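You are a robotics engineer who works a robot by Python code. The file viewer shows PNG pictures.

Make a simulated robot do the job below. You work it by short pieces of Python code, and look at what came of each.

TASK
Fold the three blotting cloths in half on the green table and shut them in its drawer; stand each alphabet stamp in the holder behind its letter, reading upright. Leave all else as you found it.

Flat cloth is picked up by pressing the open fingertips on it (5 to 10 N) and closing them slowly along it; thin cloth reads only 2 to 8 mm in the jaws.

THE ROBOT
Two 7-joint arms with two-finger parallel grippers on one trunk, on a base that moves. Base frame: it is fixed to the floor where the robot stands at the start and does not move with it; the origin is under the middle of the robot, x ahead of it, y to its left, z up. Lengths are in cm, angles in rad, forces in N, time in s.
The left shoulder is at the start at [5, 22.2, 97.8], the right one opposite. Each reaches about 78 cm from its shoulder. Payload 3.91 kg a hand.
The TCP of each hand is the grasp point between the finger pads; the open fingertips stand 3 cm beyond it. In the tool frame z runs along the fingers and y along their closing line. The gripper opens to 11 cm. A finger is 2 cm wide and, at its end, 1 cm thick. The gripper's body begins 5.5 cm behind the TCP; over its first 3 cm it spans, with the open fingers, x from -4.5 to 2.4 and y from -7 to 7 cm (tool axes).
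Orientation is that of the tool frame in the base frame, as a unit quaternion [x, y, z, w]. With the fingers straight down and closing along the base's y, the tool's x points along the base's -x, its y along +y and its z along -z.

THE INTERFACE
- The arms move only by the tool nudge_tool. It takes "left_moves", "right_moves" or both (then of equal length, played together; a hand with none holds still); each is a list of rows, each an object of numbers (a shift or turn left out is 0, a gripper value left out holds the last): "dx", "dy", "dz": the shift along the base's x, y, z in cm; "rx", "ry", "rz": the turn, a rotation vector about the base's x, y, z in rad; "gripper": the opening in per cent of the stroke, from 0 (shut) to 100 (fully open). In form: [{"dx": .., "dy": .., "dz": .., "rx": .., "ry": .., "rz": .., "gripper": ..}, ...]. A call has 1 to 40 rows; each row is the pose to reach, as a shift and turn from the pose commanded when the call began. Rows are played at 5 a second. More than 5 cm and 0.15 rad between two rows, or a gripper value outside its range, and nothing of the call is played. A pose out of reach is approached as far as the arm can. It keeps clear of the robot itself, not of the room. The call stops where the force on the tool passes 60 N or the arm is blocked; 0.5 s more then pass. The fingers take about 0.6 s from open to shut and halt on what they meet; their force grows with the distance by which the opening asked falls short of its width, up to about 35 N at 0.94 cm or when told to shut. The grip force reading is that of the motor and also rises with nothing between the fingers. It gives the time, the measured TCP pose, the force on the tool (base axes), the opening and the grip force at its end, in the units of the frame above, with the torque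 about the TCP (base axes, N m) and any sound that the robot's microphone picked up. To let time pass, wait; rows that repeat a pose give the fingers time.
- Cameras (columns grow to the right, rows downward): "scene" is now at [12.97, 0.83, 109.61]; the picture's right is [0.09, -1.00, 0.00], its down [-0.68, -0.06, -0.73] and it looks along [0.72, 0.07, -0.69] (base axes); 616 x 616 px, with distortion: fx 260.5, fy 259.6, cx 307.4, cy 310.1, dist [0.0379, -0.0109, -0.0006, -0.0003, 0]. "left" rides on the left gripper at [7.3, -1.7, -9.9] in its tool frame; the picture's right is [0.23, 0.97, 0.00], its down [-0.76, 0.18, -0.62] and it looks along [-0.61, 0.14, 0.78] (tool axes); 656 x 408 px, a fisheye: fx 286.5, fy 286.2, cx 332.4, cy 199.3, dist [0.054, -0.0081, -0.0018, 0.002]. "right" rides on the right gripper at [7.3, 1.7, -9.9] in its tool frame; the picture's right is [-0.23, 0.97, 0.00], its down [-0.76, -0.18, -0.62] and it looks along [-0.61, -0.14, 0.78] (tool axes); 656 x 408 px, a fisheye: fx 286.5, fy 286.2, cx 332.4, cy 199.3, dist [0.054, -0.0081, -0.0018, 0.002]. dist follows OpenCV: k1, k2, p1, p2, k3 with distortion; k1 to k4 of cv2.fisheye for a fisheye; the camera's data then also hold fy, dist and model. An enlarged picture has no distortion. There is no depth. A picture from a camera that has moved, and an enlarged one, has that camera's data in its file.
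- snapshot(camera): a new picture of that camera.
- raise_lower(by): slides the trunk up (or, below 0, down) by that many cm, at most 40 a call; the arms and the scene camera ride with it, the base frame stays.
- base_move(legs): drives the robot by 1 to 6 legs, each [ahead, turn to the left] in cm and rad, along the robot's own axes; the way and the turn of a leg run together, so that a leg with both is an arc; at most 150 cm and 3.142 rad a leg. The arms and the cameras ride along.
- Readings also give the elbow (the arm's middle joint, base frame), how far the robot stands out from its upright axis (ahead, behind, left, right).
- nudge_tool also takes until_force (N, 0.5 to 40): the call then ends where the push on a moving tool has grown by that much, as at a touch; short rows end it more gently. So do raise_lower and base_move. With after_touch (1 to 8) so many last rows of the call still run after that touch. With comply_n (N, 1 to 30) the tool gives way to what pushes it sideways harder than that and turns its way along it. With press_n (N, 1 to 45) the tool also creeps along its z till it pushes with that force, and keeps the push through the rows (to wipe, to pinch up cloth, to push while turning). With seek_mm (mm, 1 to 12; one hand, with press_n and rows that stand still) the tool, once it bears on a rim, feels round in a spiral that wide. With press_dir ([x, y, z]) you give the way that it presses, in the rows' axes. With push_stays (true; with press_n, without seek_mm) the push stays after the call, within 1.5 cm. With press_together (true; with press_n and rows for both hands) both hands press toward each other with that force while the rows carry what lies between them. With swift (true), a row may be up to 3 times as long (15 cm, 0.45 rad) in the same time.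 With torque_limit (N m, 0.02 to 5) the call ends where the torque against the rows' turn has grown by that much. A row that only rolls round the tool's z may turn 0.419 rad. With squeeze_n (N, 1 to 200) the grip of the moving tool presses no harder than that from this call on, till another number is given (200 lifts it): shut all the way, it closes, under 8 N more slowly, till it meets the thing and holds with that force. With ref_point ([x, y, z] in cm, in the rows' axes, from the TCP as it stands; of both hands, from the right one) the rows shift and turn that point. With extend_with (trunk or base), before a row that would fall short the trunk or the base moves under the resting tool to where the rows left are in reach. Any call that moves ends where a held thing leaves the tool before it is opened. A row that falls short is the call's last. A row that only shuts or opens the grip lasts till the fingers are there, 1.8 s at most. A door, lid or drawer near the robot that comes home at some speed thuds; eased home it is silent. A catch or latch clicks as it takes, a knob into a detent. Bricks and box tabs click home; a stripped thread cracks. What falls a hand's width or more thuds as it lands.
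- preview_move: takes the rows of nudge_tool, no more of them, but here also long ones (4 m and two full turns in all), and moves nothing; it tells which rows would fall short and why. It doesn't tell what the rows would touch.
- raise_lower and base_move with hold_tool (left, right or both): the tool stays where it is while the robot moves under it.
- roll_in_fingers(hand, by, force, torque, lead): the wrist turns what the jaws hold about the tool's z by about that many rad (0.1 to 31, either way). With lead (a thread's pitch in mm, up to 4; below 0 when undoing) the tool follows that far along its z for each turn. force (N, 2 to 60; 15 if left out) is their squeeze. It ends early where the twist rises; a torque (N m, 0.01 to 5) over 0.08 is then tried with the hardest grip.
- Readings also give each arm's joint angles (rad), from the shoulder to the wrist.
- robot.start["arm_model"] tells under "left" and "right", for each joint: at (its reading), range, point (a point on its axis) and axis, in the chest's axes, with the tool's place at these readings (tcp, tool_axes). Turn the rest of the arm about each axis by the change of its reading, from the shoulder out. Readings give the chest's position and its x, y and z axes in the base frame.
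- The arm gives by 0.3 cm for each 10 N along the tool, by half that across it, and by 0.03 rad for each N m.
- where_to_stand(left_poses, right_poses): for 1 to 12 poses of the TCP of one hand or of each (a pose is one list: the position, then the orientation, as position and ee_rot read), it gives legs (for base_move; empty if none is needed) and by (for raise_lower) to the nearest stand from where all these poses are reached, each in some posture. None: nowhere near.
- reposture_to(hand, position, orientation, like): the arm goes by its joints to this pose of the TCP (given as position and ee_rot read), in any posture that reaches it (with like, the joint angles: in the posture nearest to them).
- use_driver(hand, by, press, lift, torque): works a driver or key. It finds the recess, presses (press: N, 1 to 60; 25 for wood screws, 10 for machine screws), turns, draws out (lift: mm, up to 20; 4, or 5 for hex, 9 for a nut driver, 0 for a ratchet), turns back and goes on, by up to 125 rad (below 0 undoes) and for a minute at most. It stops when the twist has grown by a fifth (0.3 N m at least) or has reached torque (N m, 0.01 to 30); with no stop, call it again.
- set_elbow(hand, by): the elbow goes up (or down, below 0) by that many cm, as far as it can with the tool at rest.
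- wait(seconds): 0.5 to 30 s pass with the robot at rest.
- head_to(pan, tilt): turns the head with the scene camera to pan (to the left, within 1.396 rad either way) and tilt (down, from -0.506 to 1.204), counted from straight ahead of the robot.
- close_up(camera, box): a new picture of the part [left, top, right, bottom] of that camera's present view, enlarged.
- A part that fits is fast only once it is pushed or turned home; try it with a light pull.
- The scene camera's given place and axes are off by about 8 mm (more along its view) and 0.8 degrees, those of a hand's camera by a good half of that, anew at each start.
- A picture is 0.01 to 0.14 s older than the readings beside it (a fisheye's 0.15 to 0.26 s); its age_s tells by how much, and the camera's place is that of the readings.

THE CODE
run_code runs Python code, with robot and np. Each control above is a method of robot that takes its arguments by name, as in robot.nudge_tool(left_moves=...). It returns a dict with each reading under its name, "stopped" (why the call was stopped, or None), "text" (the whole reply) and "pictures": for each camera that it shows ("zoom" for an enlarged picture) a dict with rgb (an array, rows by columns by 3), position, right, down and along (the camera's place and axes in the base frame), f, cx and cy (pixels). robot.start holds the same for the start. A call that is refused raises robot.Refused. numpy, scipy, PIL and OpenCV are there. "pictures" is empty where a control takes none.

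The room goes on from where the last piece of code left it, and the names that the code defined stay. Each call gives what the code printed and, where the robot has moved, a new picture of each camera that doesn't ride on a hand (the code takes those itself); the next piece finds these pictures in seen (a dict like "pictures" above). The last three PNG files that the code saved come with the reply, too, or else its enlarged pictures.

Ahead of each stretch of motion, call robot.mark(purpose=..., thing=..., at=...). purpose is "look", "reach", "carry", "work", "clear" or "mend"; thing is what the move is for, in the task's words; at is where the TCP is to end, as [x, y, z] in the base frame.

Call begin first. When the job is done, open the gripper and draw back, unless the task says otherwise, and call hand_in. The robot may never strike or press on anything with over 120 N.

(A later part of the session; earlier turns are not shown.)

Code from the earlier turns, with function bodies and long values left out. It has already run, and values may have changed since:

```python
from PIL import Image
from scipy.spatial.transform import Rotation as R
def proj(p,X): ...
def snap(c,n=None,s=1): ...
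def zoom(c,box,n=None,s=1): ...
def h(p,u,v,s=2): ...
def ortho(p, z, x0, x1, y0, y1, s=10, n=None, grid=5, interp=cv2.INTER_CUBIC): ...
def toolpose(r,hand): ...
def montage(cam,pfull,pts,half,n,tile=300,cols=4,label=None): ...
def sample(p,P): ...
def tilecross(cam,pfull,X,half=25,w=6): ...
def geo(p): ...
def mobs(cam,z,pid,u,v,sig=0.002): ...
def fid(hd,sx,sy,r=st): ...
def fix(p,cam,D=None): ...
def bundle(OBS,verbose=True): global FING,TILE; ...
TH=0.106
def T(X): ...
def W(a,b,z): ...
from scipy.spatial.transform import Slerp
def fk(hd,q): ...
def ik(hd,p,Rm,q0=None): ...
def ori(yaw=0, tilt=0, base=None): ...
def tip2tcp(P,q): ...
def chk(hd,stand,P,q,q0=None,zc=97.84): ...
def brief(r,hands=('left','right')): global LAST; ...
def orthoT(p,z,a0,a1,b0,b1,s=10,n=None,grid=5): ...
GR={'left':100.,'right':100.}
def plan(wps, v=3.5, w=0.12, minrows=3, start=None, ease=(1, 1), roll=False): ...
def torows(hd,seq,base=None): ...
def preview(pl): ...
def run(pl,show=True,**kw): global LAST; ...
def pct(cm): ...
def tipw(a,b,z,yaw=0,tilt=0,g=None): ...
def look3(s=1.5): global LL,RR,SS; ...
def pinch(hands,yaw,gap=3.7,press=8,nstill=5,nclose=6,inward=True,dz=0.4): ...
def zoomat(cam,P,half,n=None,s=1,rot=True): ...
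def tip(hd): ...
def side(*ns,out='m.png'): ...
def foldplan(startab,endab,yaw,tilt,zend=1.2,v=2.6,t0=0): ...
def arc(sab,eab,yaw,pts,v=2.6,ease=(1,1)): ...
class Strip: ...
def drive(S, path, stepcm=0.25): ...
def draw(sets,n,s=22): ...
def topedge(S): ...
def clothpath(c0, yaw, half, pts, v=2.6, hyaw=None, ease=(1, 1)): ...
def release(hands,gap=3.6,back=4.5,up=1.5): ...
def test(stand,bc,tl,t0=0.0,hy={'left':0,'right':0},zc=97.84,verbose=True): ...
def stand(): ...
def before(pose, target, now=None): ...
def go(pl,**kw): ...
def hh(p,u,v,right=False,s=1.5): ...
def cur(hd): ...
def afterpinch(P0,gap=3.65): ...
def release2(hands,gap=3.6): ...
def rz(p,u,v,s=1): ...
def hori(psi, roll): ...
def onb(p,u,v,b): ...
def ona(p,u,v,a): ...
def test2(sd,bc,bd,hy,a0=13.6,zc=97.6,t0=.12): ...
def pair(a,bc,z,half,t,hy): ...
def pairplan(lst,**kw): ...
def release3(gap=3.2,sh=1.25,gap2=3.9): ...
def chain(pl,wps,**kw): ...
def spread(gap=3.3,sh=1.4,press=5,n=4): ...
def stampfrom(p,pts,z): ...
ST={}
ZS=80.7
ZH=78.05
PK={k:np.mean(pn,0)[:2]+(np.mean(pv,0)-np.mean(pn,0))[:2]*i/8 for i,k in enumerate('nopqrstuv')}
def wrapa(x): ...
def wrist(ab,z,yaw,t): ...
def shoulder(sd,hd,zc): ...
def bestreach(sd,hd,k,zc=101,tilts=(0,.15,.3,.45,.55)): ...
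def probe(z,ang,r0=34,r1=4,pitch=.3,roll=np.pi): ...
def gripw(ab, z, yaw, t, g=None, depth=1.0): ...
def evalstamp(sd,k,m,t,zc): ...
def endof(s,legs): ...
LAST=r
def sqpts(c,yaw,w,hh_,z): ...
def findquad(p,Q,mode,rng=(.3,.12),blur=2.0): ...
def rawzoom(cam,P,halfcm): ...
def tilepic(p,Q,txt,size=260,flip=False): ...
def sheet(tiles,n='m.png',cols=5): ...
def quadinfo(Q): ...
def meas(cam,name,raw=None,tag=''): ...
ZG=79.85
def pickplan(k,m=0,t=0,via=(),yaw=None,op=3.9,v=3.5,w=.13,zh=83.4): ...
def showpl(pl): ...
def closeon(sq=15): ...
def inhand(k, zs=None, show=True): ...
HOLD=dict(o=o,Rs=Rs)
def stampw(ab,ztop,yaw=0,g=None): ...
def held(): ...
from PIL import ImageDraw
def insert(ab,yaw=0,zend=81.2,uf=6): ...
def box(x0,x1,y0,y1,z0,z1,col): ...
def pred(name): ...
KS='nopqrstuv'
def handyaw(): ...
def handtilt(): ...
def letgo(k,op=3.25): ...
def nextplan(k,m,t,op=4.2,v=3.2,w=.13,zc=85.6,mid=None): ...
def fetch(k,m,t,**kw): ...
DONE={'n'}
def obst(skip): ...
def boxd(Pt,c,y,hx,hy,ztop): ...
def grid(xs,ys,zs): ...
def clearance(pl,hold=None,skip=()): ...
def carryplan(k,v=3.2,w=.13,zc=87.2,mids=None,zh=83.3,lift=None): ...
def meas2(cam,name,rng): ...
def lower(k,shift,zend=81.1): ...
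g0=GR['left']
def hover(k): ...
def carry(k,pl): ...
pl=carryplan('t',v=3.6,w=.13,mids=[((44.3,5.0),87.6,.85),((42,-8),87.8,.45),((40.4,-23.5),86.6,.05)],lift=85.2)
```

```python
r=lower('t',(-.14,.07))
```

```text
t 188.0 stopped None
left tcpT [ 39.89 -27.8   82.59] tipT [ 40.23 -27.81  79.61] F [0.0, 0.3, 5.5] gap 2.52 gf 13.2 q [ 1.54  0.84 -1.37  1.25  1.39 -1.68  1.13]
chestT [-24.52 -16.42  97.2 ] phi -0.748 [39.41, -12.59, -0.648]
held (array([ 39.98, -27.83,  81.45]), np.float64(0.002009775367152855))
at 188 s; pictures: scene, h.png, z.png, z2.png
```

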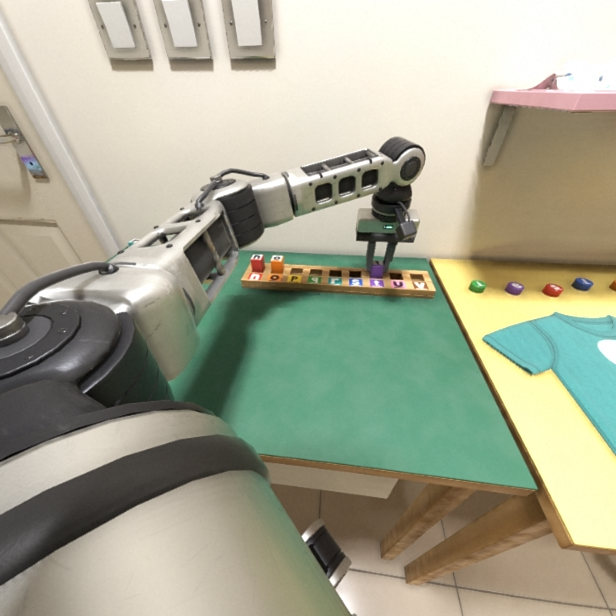

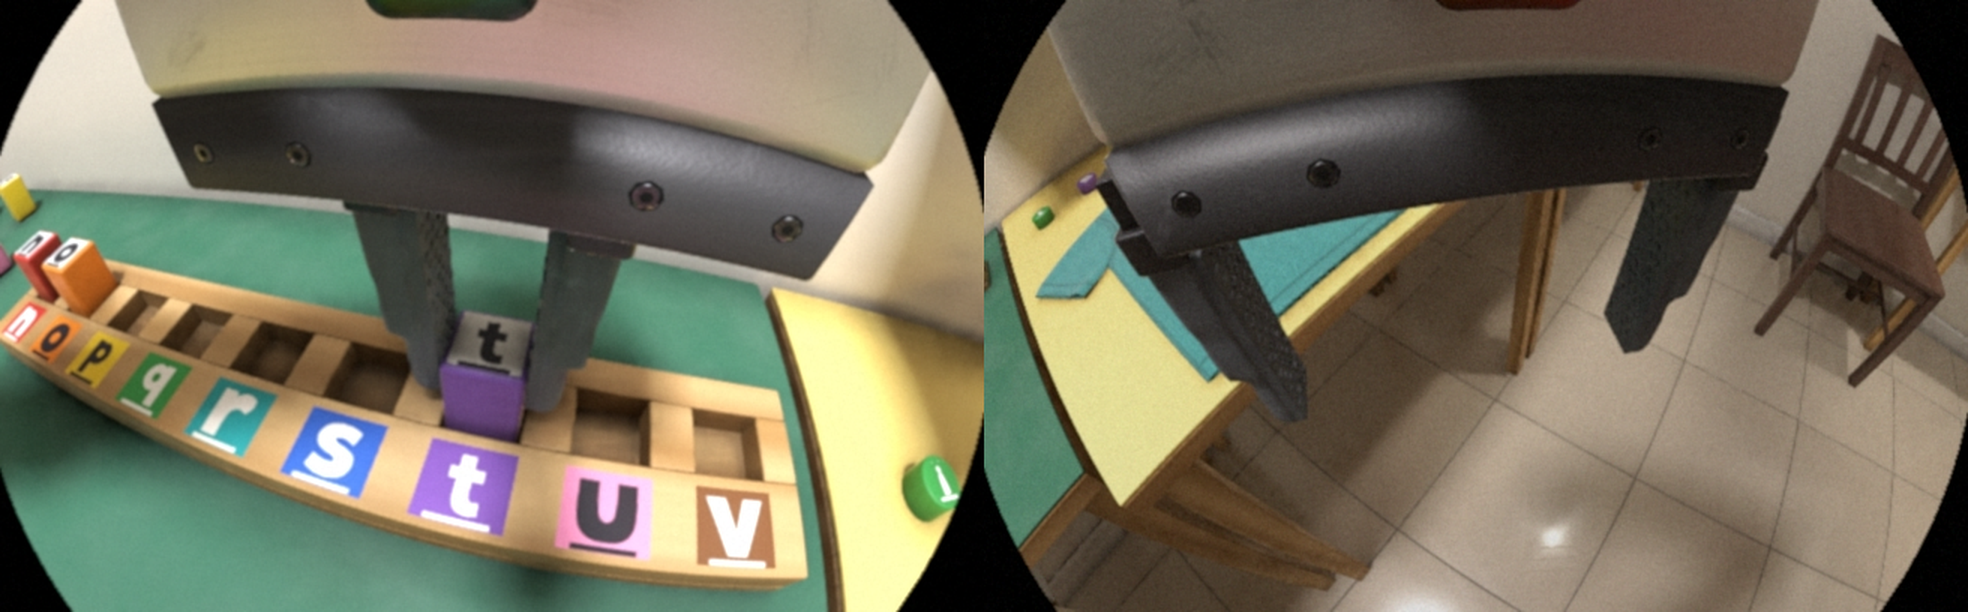

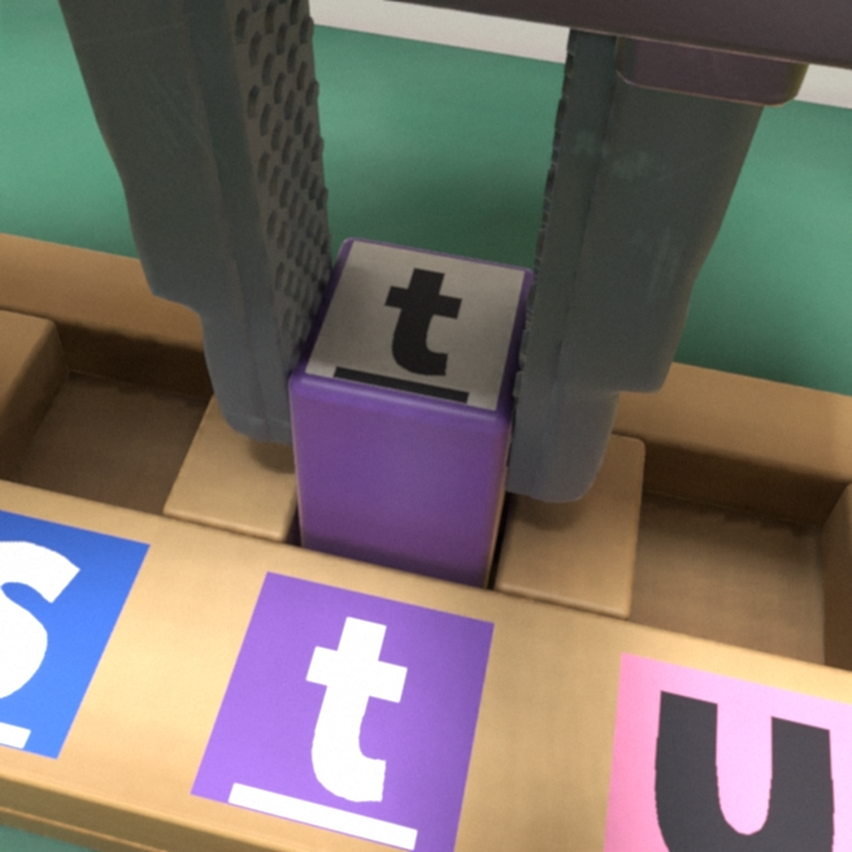

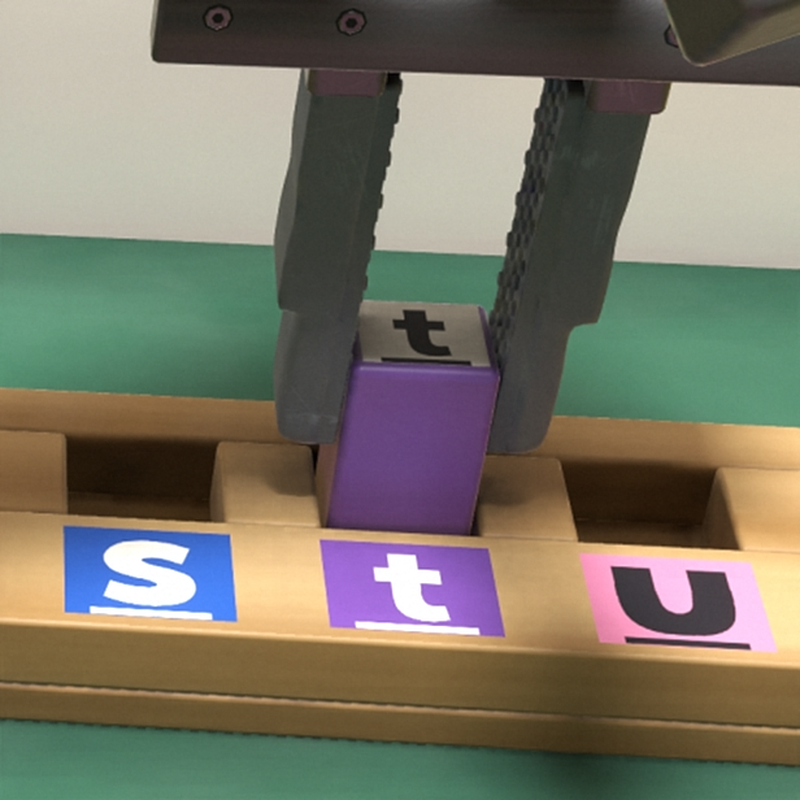

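```python
DONE.add('t')
def dry(k,prev,m,t,op0=3.25,**kw):
    g0=GR['left'];GR['left']=pct(op0);pl=nextplan(k,m,t,**kw);showpl(pl);print(clearance(pl,skip=k+prev),clearance(pl).get(k),clearance(pl).get(prev));GR['left']=g0;print(preview(pl))
dry('p','t',0,.4,v=3.8,zc=85.8)
```

```text
[ 40.23 -27.81  80.51] -0.0 29.5
[ 40.31 -27.43  83.09] -0.0 30.5
[ 40.81 -24.25  84.62] -0.01 37.0
[ 41.38 -20.72  84.82] -0.02 38.2
[ 41.96 -17.18  84.82] -0.03 38.2
[ 42.53 -13.64  84.83] -0.04 38.2
[ 43.11 -10.11  84.84] -0.05 38.2
[43.67 -6.57 84.85] -0.06 38.2
[44.24 -3.03 84.86] -0.07 38.2
[44.81  0.51 84.87] -0.09 38.2
[45.38  4.05 84.87] -0.1 38.2
[45.95  7.59 84.88] -0.11 38.2
[46.52 11.12 84.88] -0.12 38.2
[47.1  14.66 84.88] -0.13 38.2
[47.68 18.19 84.87] -0.14 38.2
[48.24 21.68 84.48] -0.15 38.2
[48.68 24.46 82.52] -0.15 38.2
[48.68 24.46 79.83] -0.15 38.2
[48.68 24.46 78.93] -0.15 38.2
{'holder': (np.float64(1.61), 0), 'wall': (np.float64(3.13), 16), 'o': (np.float64(3.34), 7)} (np.float64(0.84), 18) (np.float64(0.23), 1)
every row is in reach
at 188 s; pictures: scene
```

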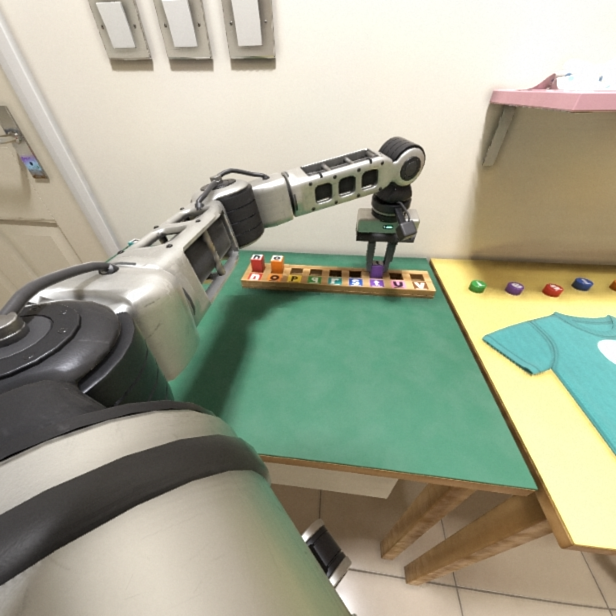

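```python
def retime(wps,v=3.8,w=.13,v0=.9,k0=.3,v1=.6,k1=.3):
    dn=plan({'left':wps},v=.1,w=.1*w/v,ease=(0,0))['left'];dn=[cur('left')+(GR['left'],)]+dn
    P=np.array([x[0] for x in dn]);Q=R.concatenate([x[1] for x in dn]);G=np.array([x[2] for x in dn])
    dl=np.linalg.norm(np.diff(P,axis=0),axis=1);dr=(Q[1:]*Q[:-1].inv()).magnitude()
    s=np.cumsum(dl)-dl/2;L=dl.sum()
    vv=np.minimum(v,np.minimum(v0+k0*s,v1+k1*(L-s)))
    tt=np.r_[0,np.cumsum(np.maximum(dl/vv,dr/w)+1e-7)];N=int(np.ceil(tt[-1]));u=np.linspace(0,tt[-1],N+1)[1:]
    sl=Slerp(tt,Q)
    return {'left':[(np.array([np.interp(x,tt,P[:,j]) for j in range(3)]),sl(min(x,tt[-1])),float(np.interp(x,tt,G))) for x in u]}
def nextplan(k,m,t,op=4.2,v=3.8,w=.13,zc=85.6,mid=None,dy=0):
    p,q=cur('left');A=T(p+q.apply([0,0,2]));y0=handyaw();t0=handtilt();B=ST[k][0];y1=ST[k][1]+m*np.pi/2+dy
    L=np.linalg.norm(B-A[:2]);f=min(.35,6/L)
    g0=GR['left']
    wps=[(p+[0,0,1.3],q,g0),(p+[0,0,2.8],q,g0)]
    for u,uy,z in ((f,f*.9,zc),(1-f,1-f*.7,zc)):
        ab=A[:2]+(B-A[:2])*u
        if mid is not None: ab=ab+np.array(mid)
        wps.append(gripw(ab,z,y0+(y1-y0)*uy,t0+(t-t0)*uy,pct(op)))
    wps+=[gripw(B,83.2,y1,t,pct(op)),gripw(B,ZG+1.5,y1,t,pct(op)),gripw(B,ZG,y1,t,pct(op))]
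    return retime(wps,v=v,w=w,v0=1.0,k0=.35,v1=.7,k1=.33)
def carryplan(k,v=3.8,w=.13,mids=None,zh=83.3,lift=None,zv=85.2):
    c,y=held();y=ST[k][1]+wrapa(y-ST[k][1]);A=c[:2];B=PK[k]
    wps=[stampw(A,ZS+1.2,y)]+([stampw(A+(np.array(mids[0][0])-A)*.12,lift,y*.98)] if lift else [])+[stampw(ab,z,y*u) for ab,z,u in mids]+[stampw(B,zv,0),stampw(B,zh,0)]
    return retime(wps,v=v,w=w,v0=1.0,k0=.4,v1=.7,k1=.35)
dry('p','t',0,.4,v=4,zc=85.8)
```

```text
[ 40.23 -27.81  80.79] -0.0 29.5
[ 40.24 -27.81  82.47] -0.0 29.6
[ 40.53 -26.07  83.91] -0.01 33.0
[ 41.03 -22.87  84.74] -0.01 37.7
[ 41.67 -18.96  84.82] -0.03 38.2
[ 42.3  -15.05  84.83] -0.04 38.2
[ 42.94 -11.15  84.84] -0.05 38.2
[43.57 -7.24 84.85] -0.06 38.2
[44.19 -3.33 84.86] -0.07 38.2
[44.82  0.57 84.86] -0.09 38.2
[45.45  4.48 84.87] -0.1 38.2
[46.08  8.38 84.87] -0.11 38.2
[46.71 12.28 84.87] -0.12 38.2
[47.35 16.18 84.87] -0.13 38.2
[47.97 20.   84.72] -0.14 38.2
[48.42 22.85 83.83] -0.15 38.2
[48.68 24.44 82.46] -0.15 38.2
[48.68 24.46 80.89] -0.15 38.2
[48.68 24.46 79.75] -0.15 38.2
[48.68 24.46 78.93] -0.15 38.2
{'holder': (np.float64(1.68), 0), 'wall': (np.float64(3.13), 17), 'o': (np.float64(3.34), 7)} (np.float64(0.84), 19) (np.float64(0.31), 1)
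every row is in reach
at 188 s; pictures: scene
```

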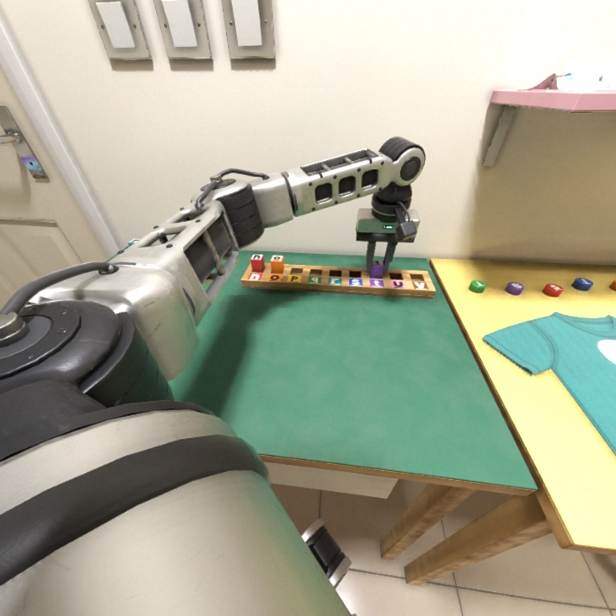

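```python
def findlabel(p,c,y,z,spread=.2):
    best=None
    for da in (0,-spread,spread):
        for db in (0,-spread,spread):
            if da and db: continue
            Q,info=findquad(p,sqpts(np.array(c[:2])+[da,db],y,2.2,2.2,z),'label',rng=(.2,.08));c2,y2,w,h_=quadinfo(Q)
            sc=abs(w-2.2)+abs(h_-2.2)+.3/(min(info)+1)
            if best is None or sc<best[0]: best=(sc,Q,c2,y2,w,h_,info)
            if sc<.06: return best[1:]
    return best[1:]
def inhand(k,show=True):
    look3();raw=rawzoom('left',W(*ST[k][0],ZS),3.5);pp=fix(raw,'left')
    Q,c,y,w,h_,info=findlabel(pp,ST[k][0],ST[k][1],ZS);p,q=toolpose(LAST,'left')
    yw=ST[k][1]+wrapa(4*(y-ST[k][1]))/4
    o=q.inv().apply(W(c[0],c[1],ZS)-p);Rs=q.inv()*R.from_rotvec([0,0,TH+yw])
    print('label',c,round(np.degrees(yw),1),round(w,2),round(h_,2),np.round(info,1),'in tool',o)
    return o,Rs,dict(tile=tilepic(pp,Q,k,flip=True),c=c)
letgo('t');fetch('p',0,.4,v=4,zc=85.8)
meas('scene','Ht')
for k in 'rvsq': meas('left','S'+k)
```

```text
t 189.0 stopped None
left tcpT [ 39.9  -27.81  82.59] tipT [ 40.24 -27.82  79.61] F [0.8, 1.0, 0.6] gap 3.21 gf 0.0 q [ 1.54  0.84 -1.37  1.24  1.39 -1.68  1.13]
chestT [-24.49 -16.43  97.19] phi -0.748 [39.41, -12.59, -0.648]
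t 193.5 stopped None
left tcpT [47.55 24.7  81.34] tipT [48.7  24.52 78.58] F [-1.0, 0.0, 0.4] gap 4.16 gf 0.0 q [ 1.56  1.75 -1.49  0.89  1.64 -1.24 -0.28]
chestT [-24.49 -16.44  97.2 ] phi -0.748 [39.41, -12.59, -0.648]
label [48.13 24.71] -8.8 2.14 2.12 [11.8 22.1  3.4 18.1] in tool [-0.27  0.1   0.81]
t 194.8 stopped None
left tcpT [47.54 24.7  81.4 ] tipT [48.7  24.52 78.64] F [0.9, 0.4, -0.2] gap 2.52 gf 13.9 q [ 1.56  1.75 -1.49  0.89  1.64 -1.24 -0.28]
chestT [-24.48 -16.43  97.2 ] phi -0.748 [39.42, -12.59, -0.648]
label [48.24 24.57] -8.4 2.16 2.13 [10.1 19.   3.5 17.4] in tool [-0.38 -0.03  0.92]
held (array([48.24, 24.57, 80.7 ]), np.float64(-0.1466603042992789)) hand yaw -8.657978350572966
scene  Ht [ 40.06 -27.77] 0.0 2.21 2.05 [np.float64(9.3), np.float64(25.6), np.float64(14.7), np.float64(26.4)]
left  Sr [46.41 34.02] -5.7 2.16 2.14 [np.float64(15.5), np.float64(15.0), np.float64(0.3), np.float64(1.1)]
left  Sv [40.48 28.62] -134.2 2.17 1.99 [np.float64(3.8), np.float64(15.9), np.float64(13.0), np.float64(15.8)]
Ss not in view
Sq not in view
at 195 s; pictures: scene, m0.png, h.png, m.png
```

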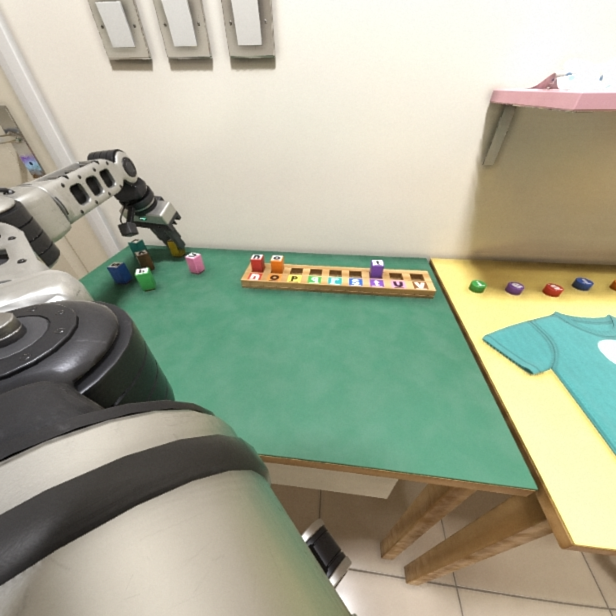

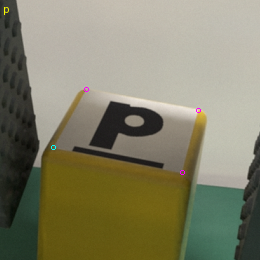

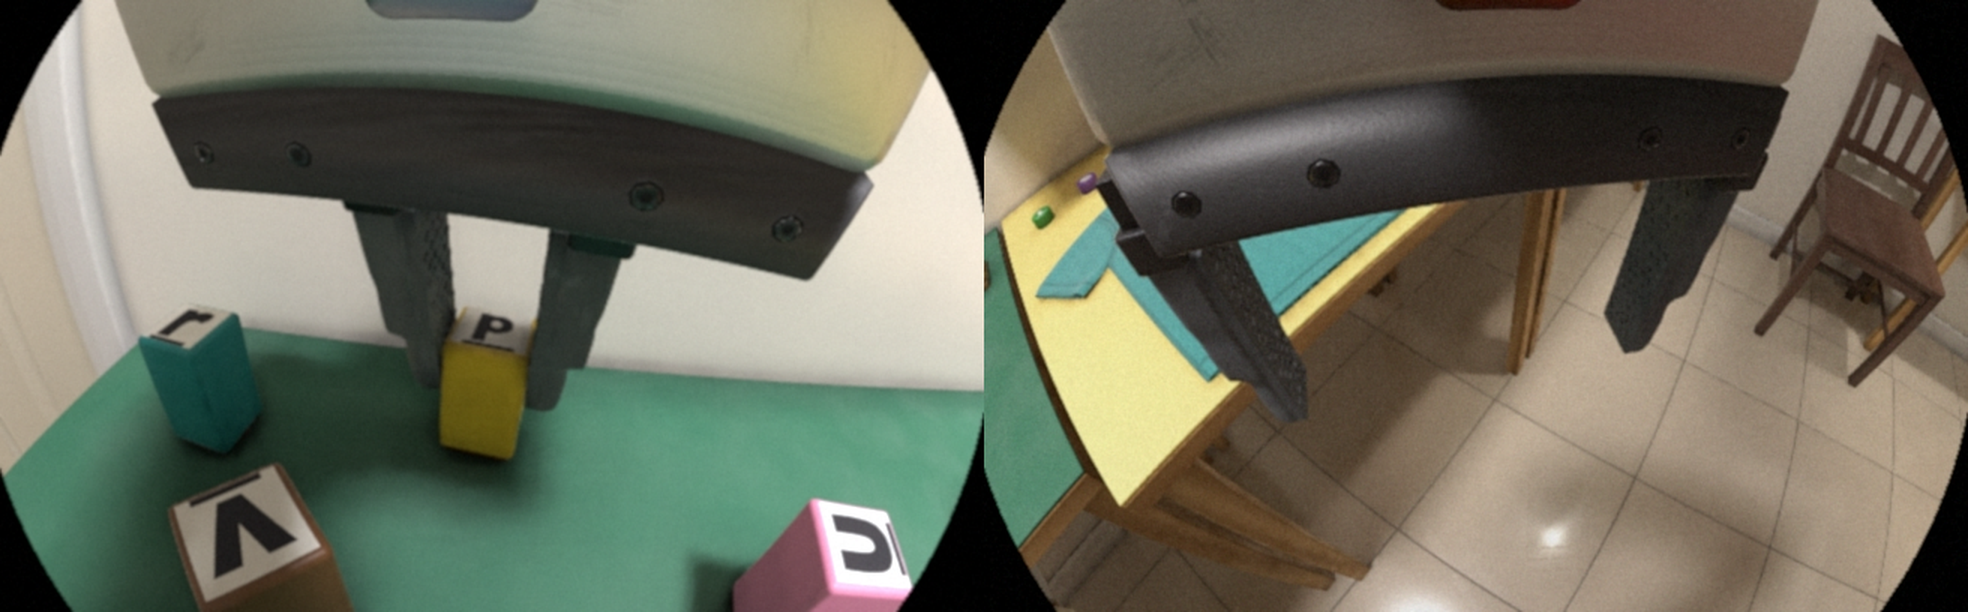

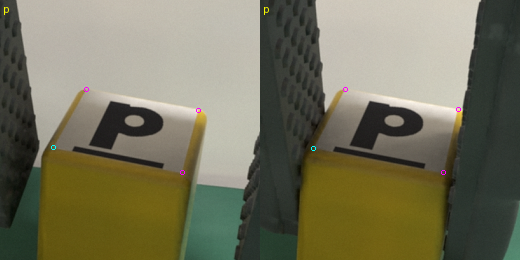

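```python
def labelfit(pp,c,y,z):
    # label centre in space, its distance from the label's known width
    Q,c2,y2,w,h_,info=findlabel(pp,c,y,z);C=np.array(pp['position']);s=2.195/w
    X=C+(Q.mean(0)-C)*s;Qs=C+(Q-C)*s
    return T(X),y2,w,h_*s,Qs,info
raw=rawzoom('left',W(*ST['p'][0],ZS),3.5);pp=fix(raw,'left')
X,y2,w,h_,Qs,info=labelfit(pp,ST['p'][0],ST['p'][1],ZS);print(X,np.degrees(y2),w,h_,info)
p,q=toolpose(LAST,'left');print(q.inv().apply(W(*X)-p),q.inv().apply(np.array(raw['position'])-p))
I=Image.fromarray(pp['rgb']);D=ImageDraw.Draw(I)
for Q_,col in [(Qs,'lime'),(sqpts(X[:2],y2,2.52,2.52,X[2]-4.05),'red'),(sqpts(X[:2],y2,2.52,2.52,X[2]-.15),'cyan')]:
    uv=proj(pp,Q_);D.line([tuple(x) for x in uv]+[tuple(uv[0])],fill=col)
I.rotate(180).resize((1312,1312),Image.LANCZOS).save('z.png')
```

```text
[48.41 24.57 80.6 ] -8.40290564276785 2.1618437759576117 2.1617059584352636 [np.float64(9.9), np.float64(18.6), np.float64(3.4), np.float64(17.1)]
[-0.49 -0.    1.08] [ 7.32 -1.62 -9.81]
at 195 s; pictures: z.png
```

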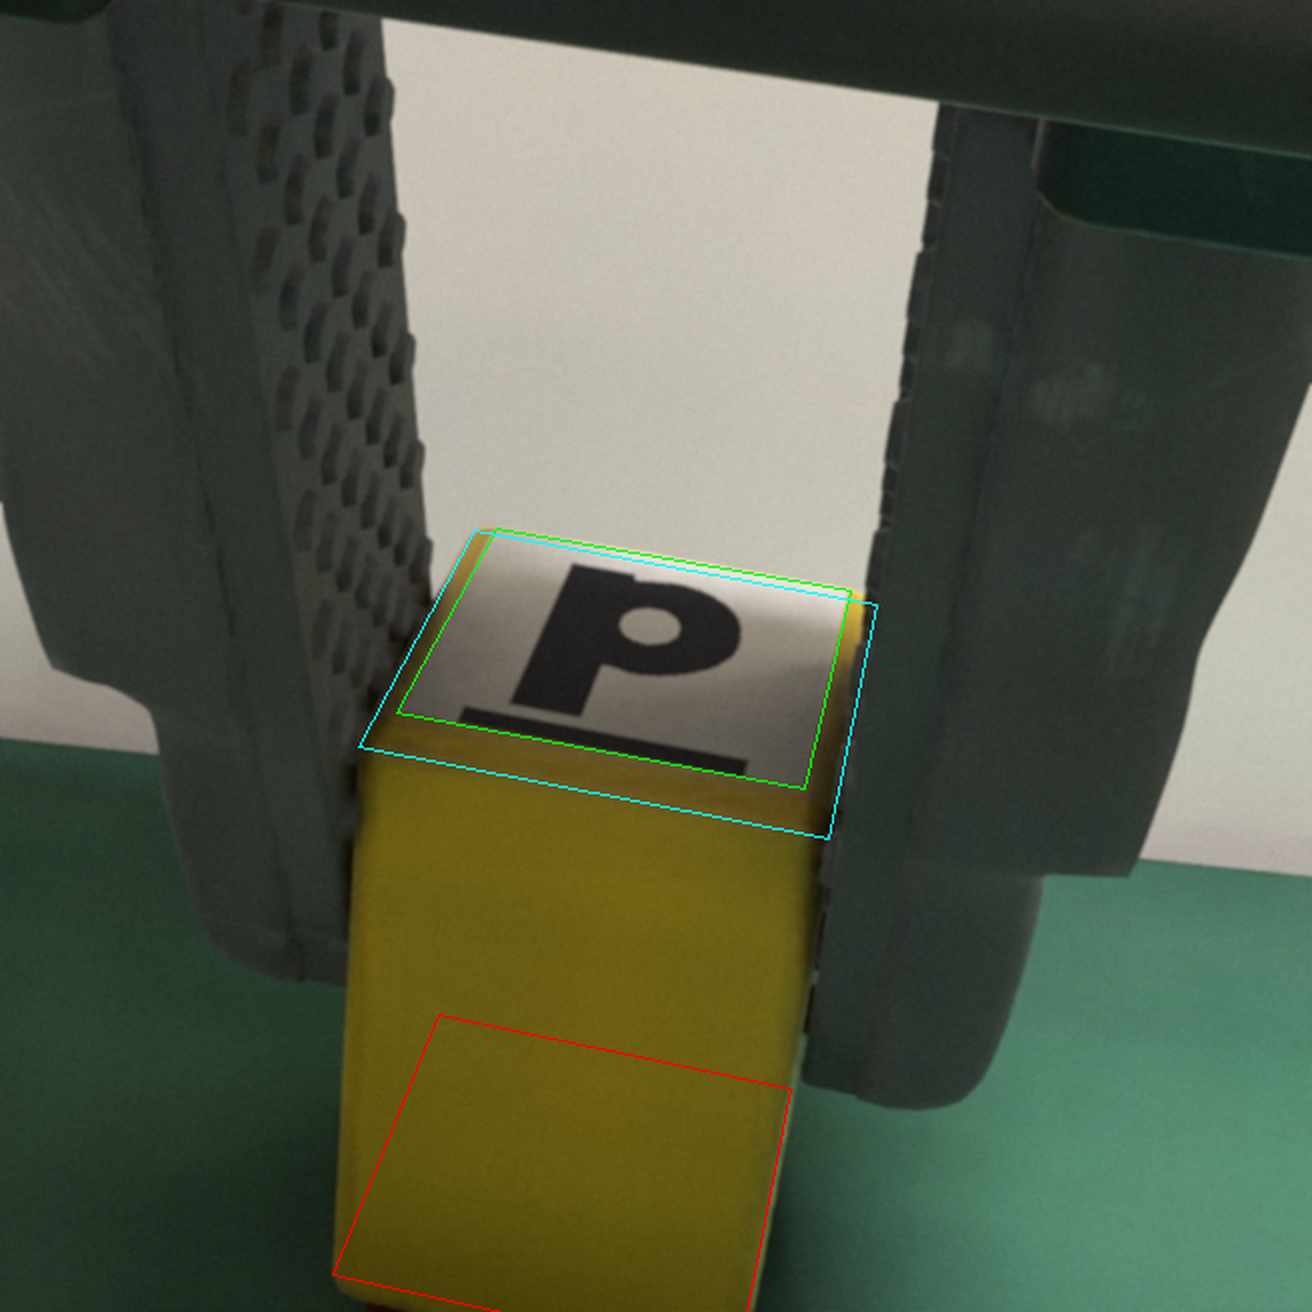

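```python
HOLD['o']=np.array([-.44,-.01,1.01])
pl=carryplan('p',v=3.8,mids=[((46.8,19.5),87.0,.9),((43,5),87.8,.45),((40.5,-6),87.7,.05)],lift=85.0,zv=85.6);showpl(pl);cl=clearance(pl,'p');print(cl)
assert min(v[0] for k,v in cl.items() if k!='holder')>.8
sh=carry('p',pl)
z2=zoomat('scene',W(*PK['p'],80),30,'z2.png',1.5)
```

```text
[48.7  24.52 79.79] -0.15 0.0
[48.65 24.36 81.48] -0.15 0.0
[48.33 23.33 83.62] -0.15 0.0
[47.4  20.28 84.85] -0.14 0.0
[46.43 16.84 85.27] -0.12 0.0
[45.5  13.38 85.54] -0.11 0.0
[44.59  9.9  85.71] -0.09 0.0
[43.72  6.42 85.79] -0.08 0.0
[42.85  2.93 85.79] -0.06 0.0
[41.97 -0.56 85.77] -0.04 0.0
[41.19 -4.06 85.73] -0.02 0.0
[40.75 -6.98 85.51] -0.01 0.0
[40.55 -8.86 84.52] -0.01 0.0
[40.5  -9.44 83.19] -0.0 0.0
[40.5  -9.44 82.09] -0.0 0.0
[40.5  -9.44 81.3 ] -0.0 0.0
{'holder': (np.float64(0.5), 15), 'o': (np.float64(1.03), 12), 'n': (np.float64(1.61), 10), 'u': (np.float64(3.0), 5), 'wall': (np.float64(3.25), 0)}
t 198.4 stopped None
left tcpT [39.29 -9.52 83.98] tipT [40.44 -9.53 81.21] F [1.1, 0.1, -0.4] gap 2.52 gf 13.7 q [ 1.43  1.49 -1.28  1.85  1.25 -1.54  1.08]
chestT [-24.48 -16.43  97.19] phi -0.748 [39.41, -12.59, -0.648]
Lo off [-0.08 -0.04] yaw 0.0 2.97 2.55 True
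Lp off [-0.08  0.  ] yaw -0.0 2.98 2.56 True
Pq off [-0.17  0.07] yaw 0.3 2.8 2.84 False
Lq off [-0.09  0.05] yaw -0.0 2.96 2.54 True
held [40.08 -9.54 83.22] -0.45 seen [40.08 -9.54] -0.45 2.19 2.07
n 3 off [-0.08  0.  ] shift [-0.04  0.1 ]
at 198 s; pictures: scene, z.png, m.png, z2.png
```

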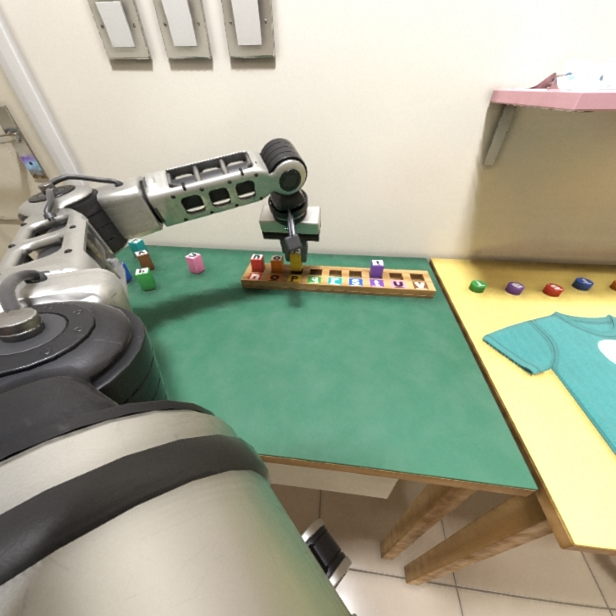

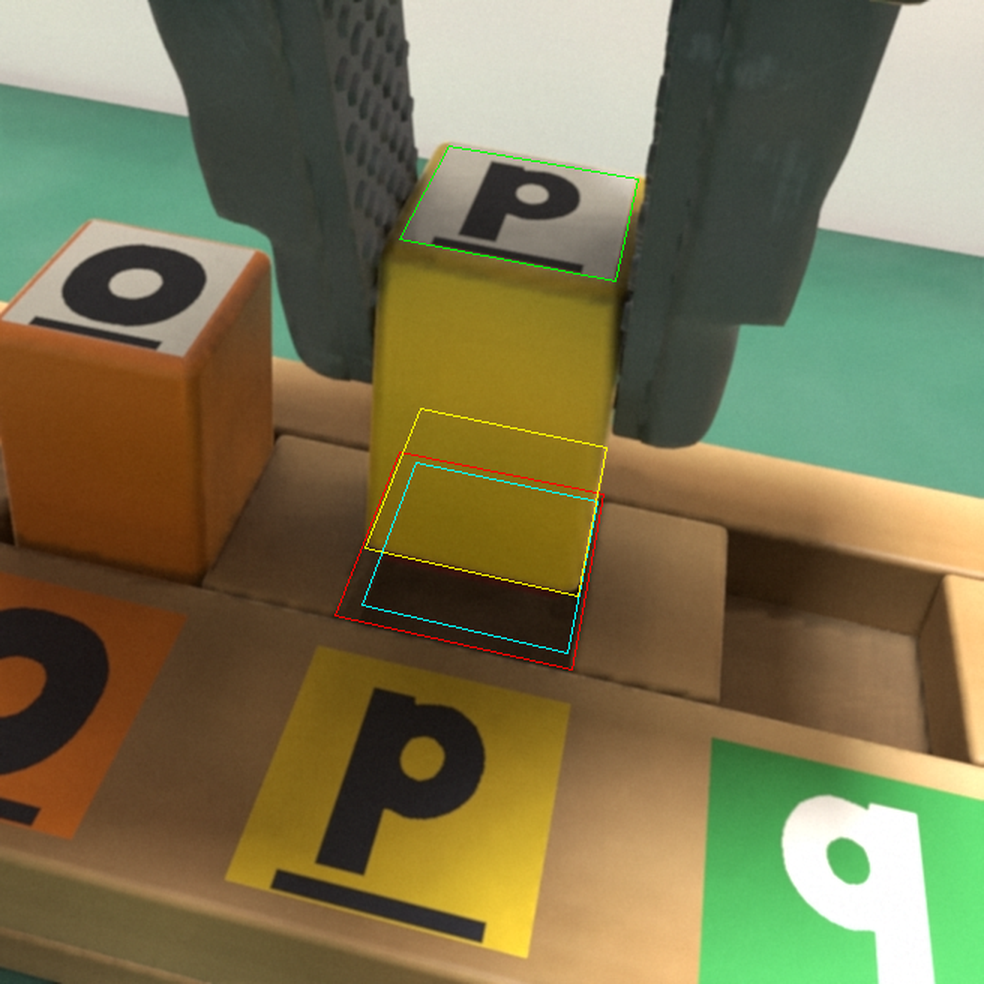

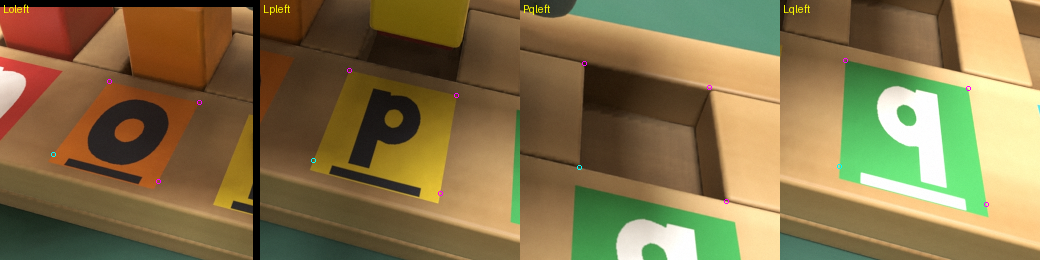

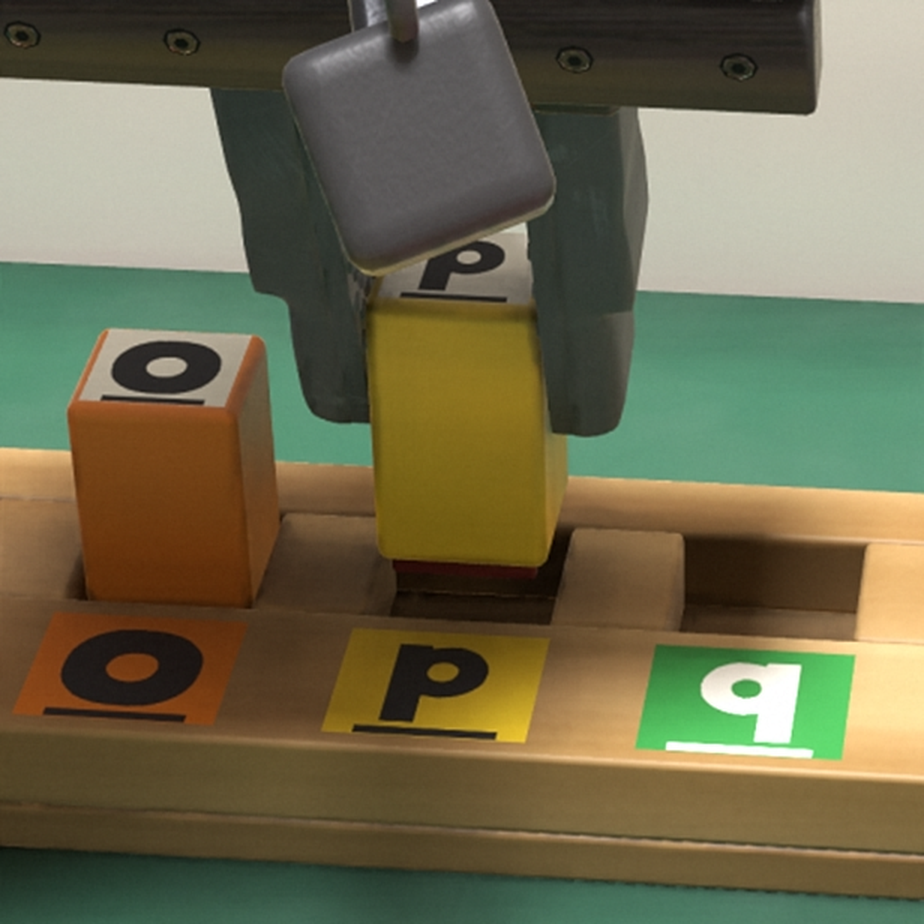

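```python
r=lower('p',(.05,.10),zend=81.1)
```

```text
t 199.8 stopped stopped in row 5 (left hand): the force on the tool changed by as much as was asked; the commanded pose now lies on the row's line, as far along as the tool got
left tcpT [39.41 -9.33 83.18] tipT [40.59 -9.33 80.42] F [0.4, 0.3, -0.6] gap 2.52 gf 13.5 q [ 1.41  1.5  -1.29  1.86  1.24 -1.51  1.09]
chestT [-24.48 -16.43  97.18] phi -0.748 [39.42, -12.59, -0.648]
held (array([40.21, -9.34, 82.42]), np.float64(0.004441431578188659))
at 200 s; pictures: scene, h.png, z.png, z2.png
```

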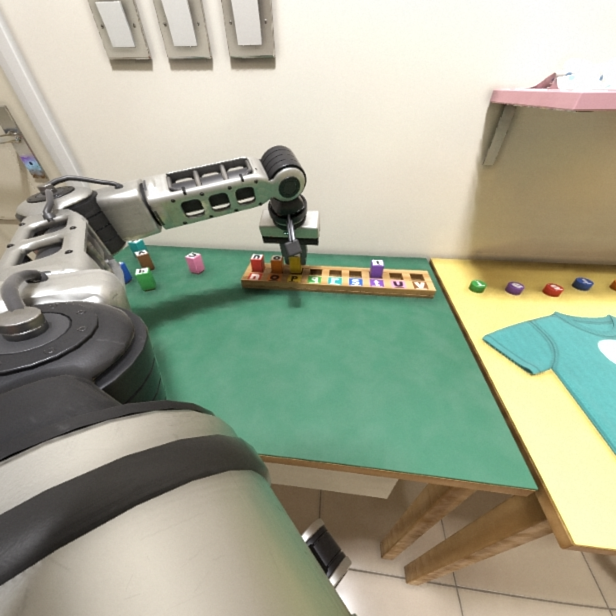

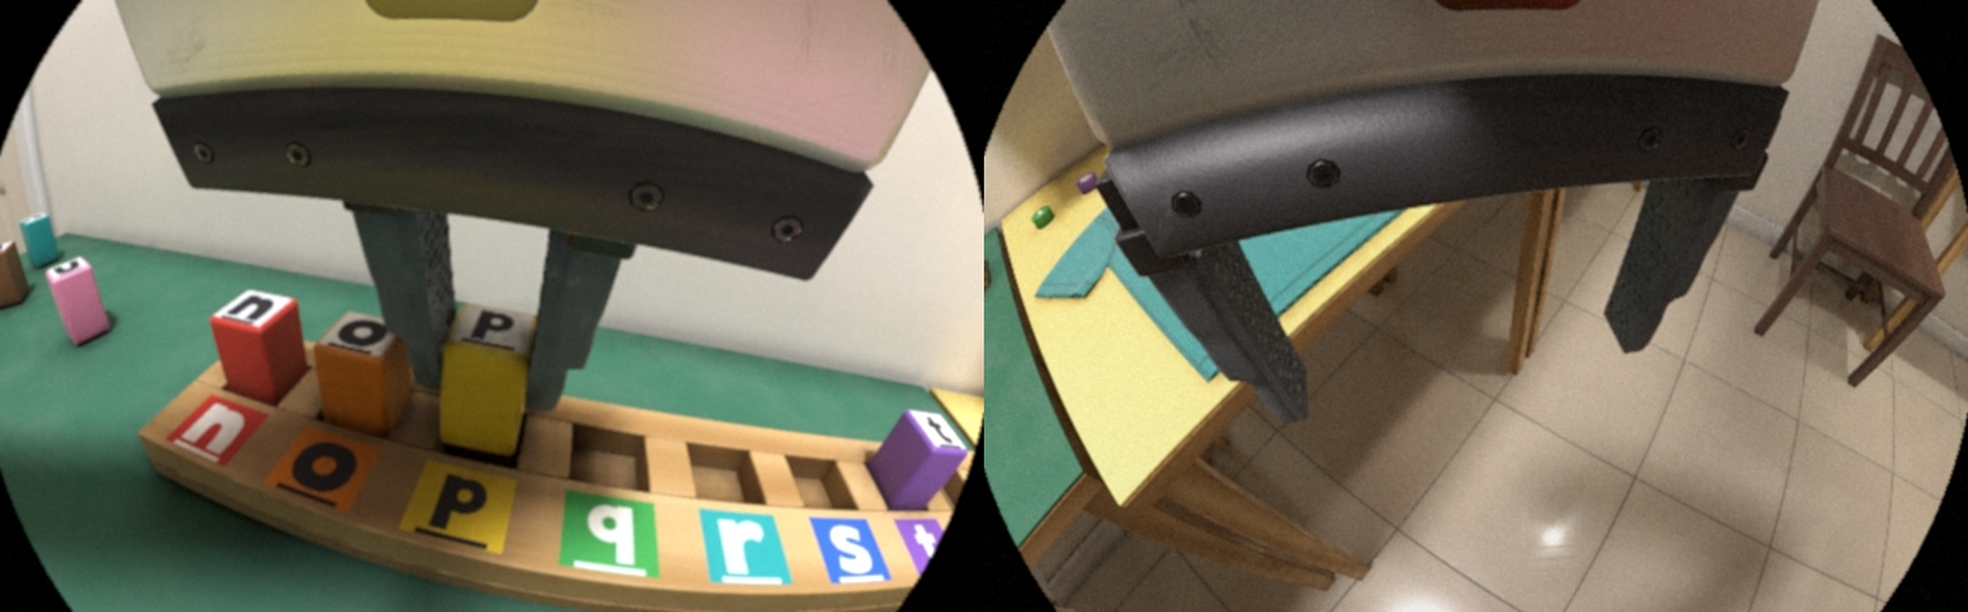

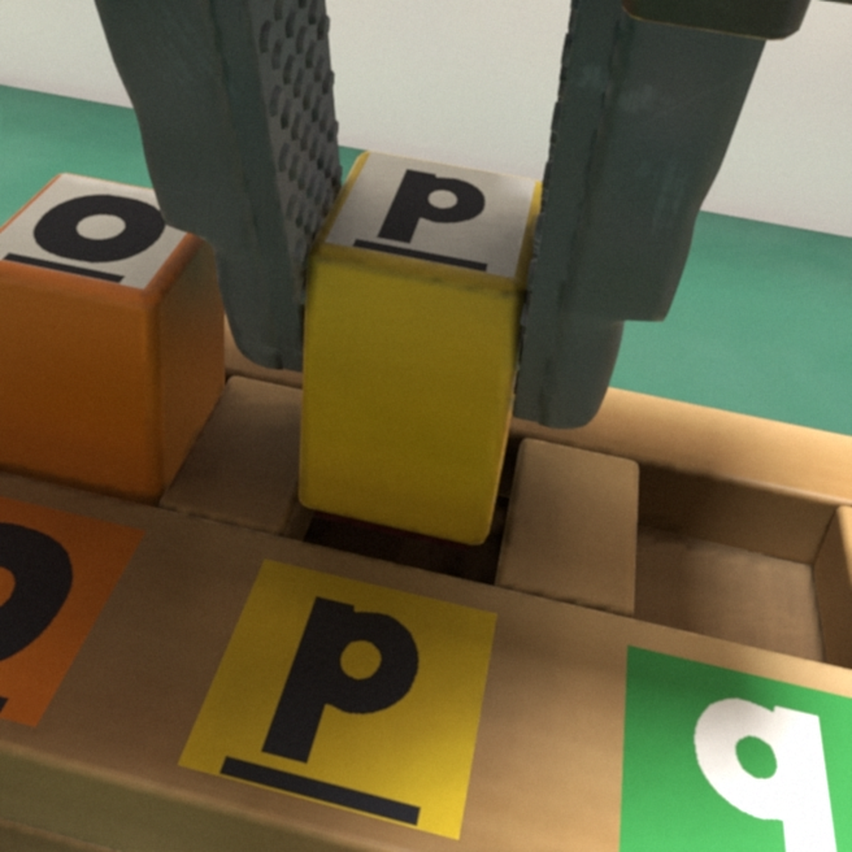

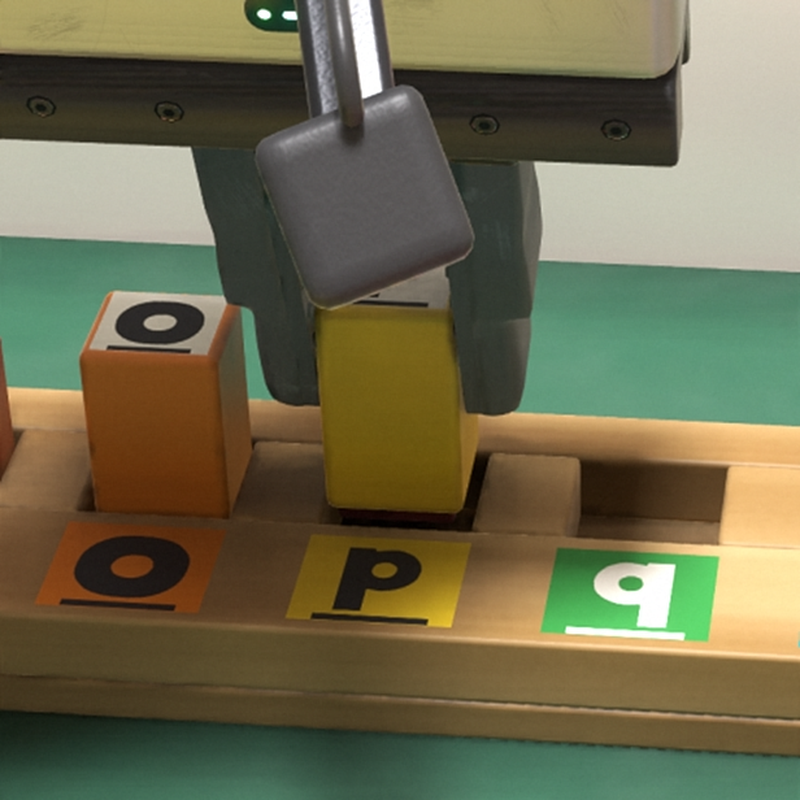

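```python
sh=hover('p')
z=zoomat('left',W(*PK['p'],78.8),55)
I=Image.fromarray(z['rgb']);I=I.point(lambda v:255*(v/255)**.6);I.rotate(180).resize((1312,1312),Image.LANCZOS).save('z2.png')
```

```text
Lo off [0.09 0.07] yaw 0.0 3.03 2.8 True
Lp off [0.09 0.04] yaw -0.0 3.03 2.8 True
Pq off [0.04 0.02] yaw 0.0 2.85 2.91 True
Lq off [ 0.08 -0.  ] yaw 0.0 3.02 2.8 True
held [40.21 -9.34 82.42] 0.25 seen [40.18 -9.32] -1.2 2.23 1.93
n 4 off [0.09 0.03] shift [ 0.03 -0.1 ]
at 200 s; pictures: z.png, m.png, z2.png
```

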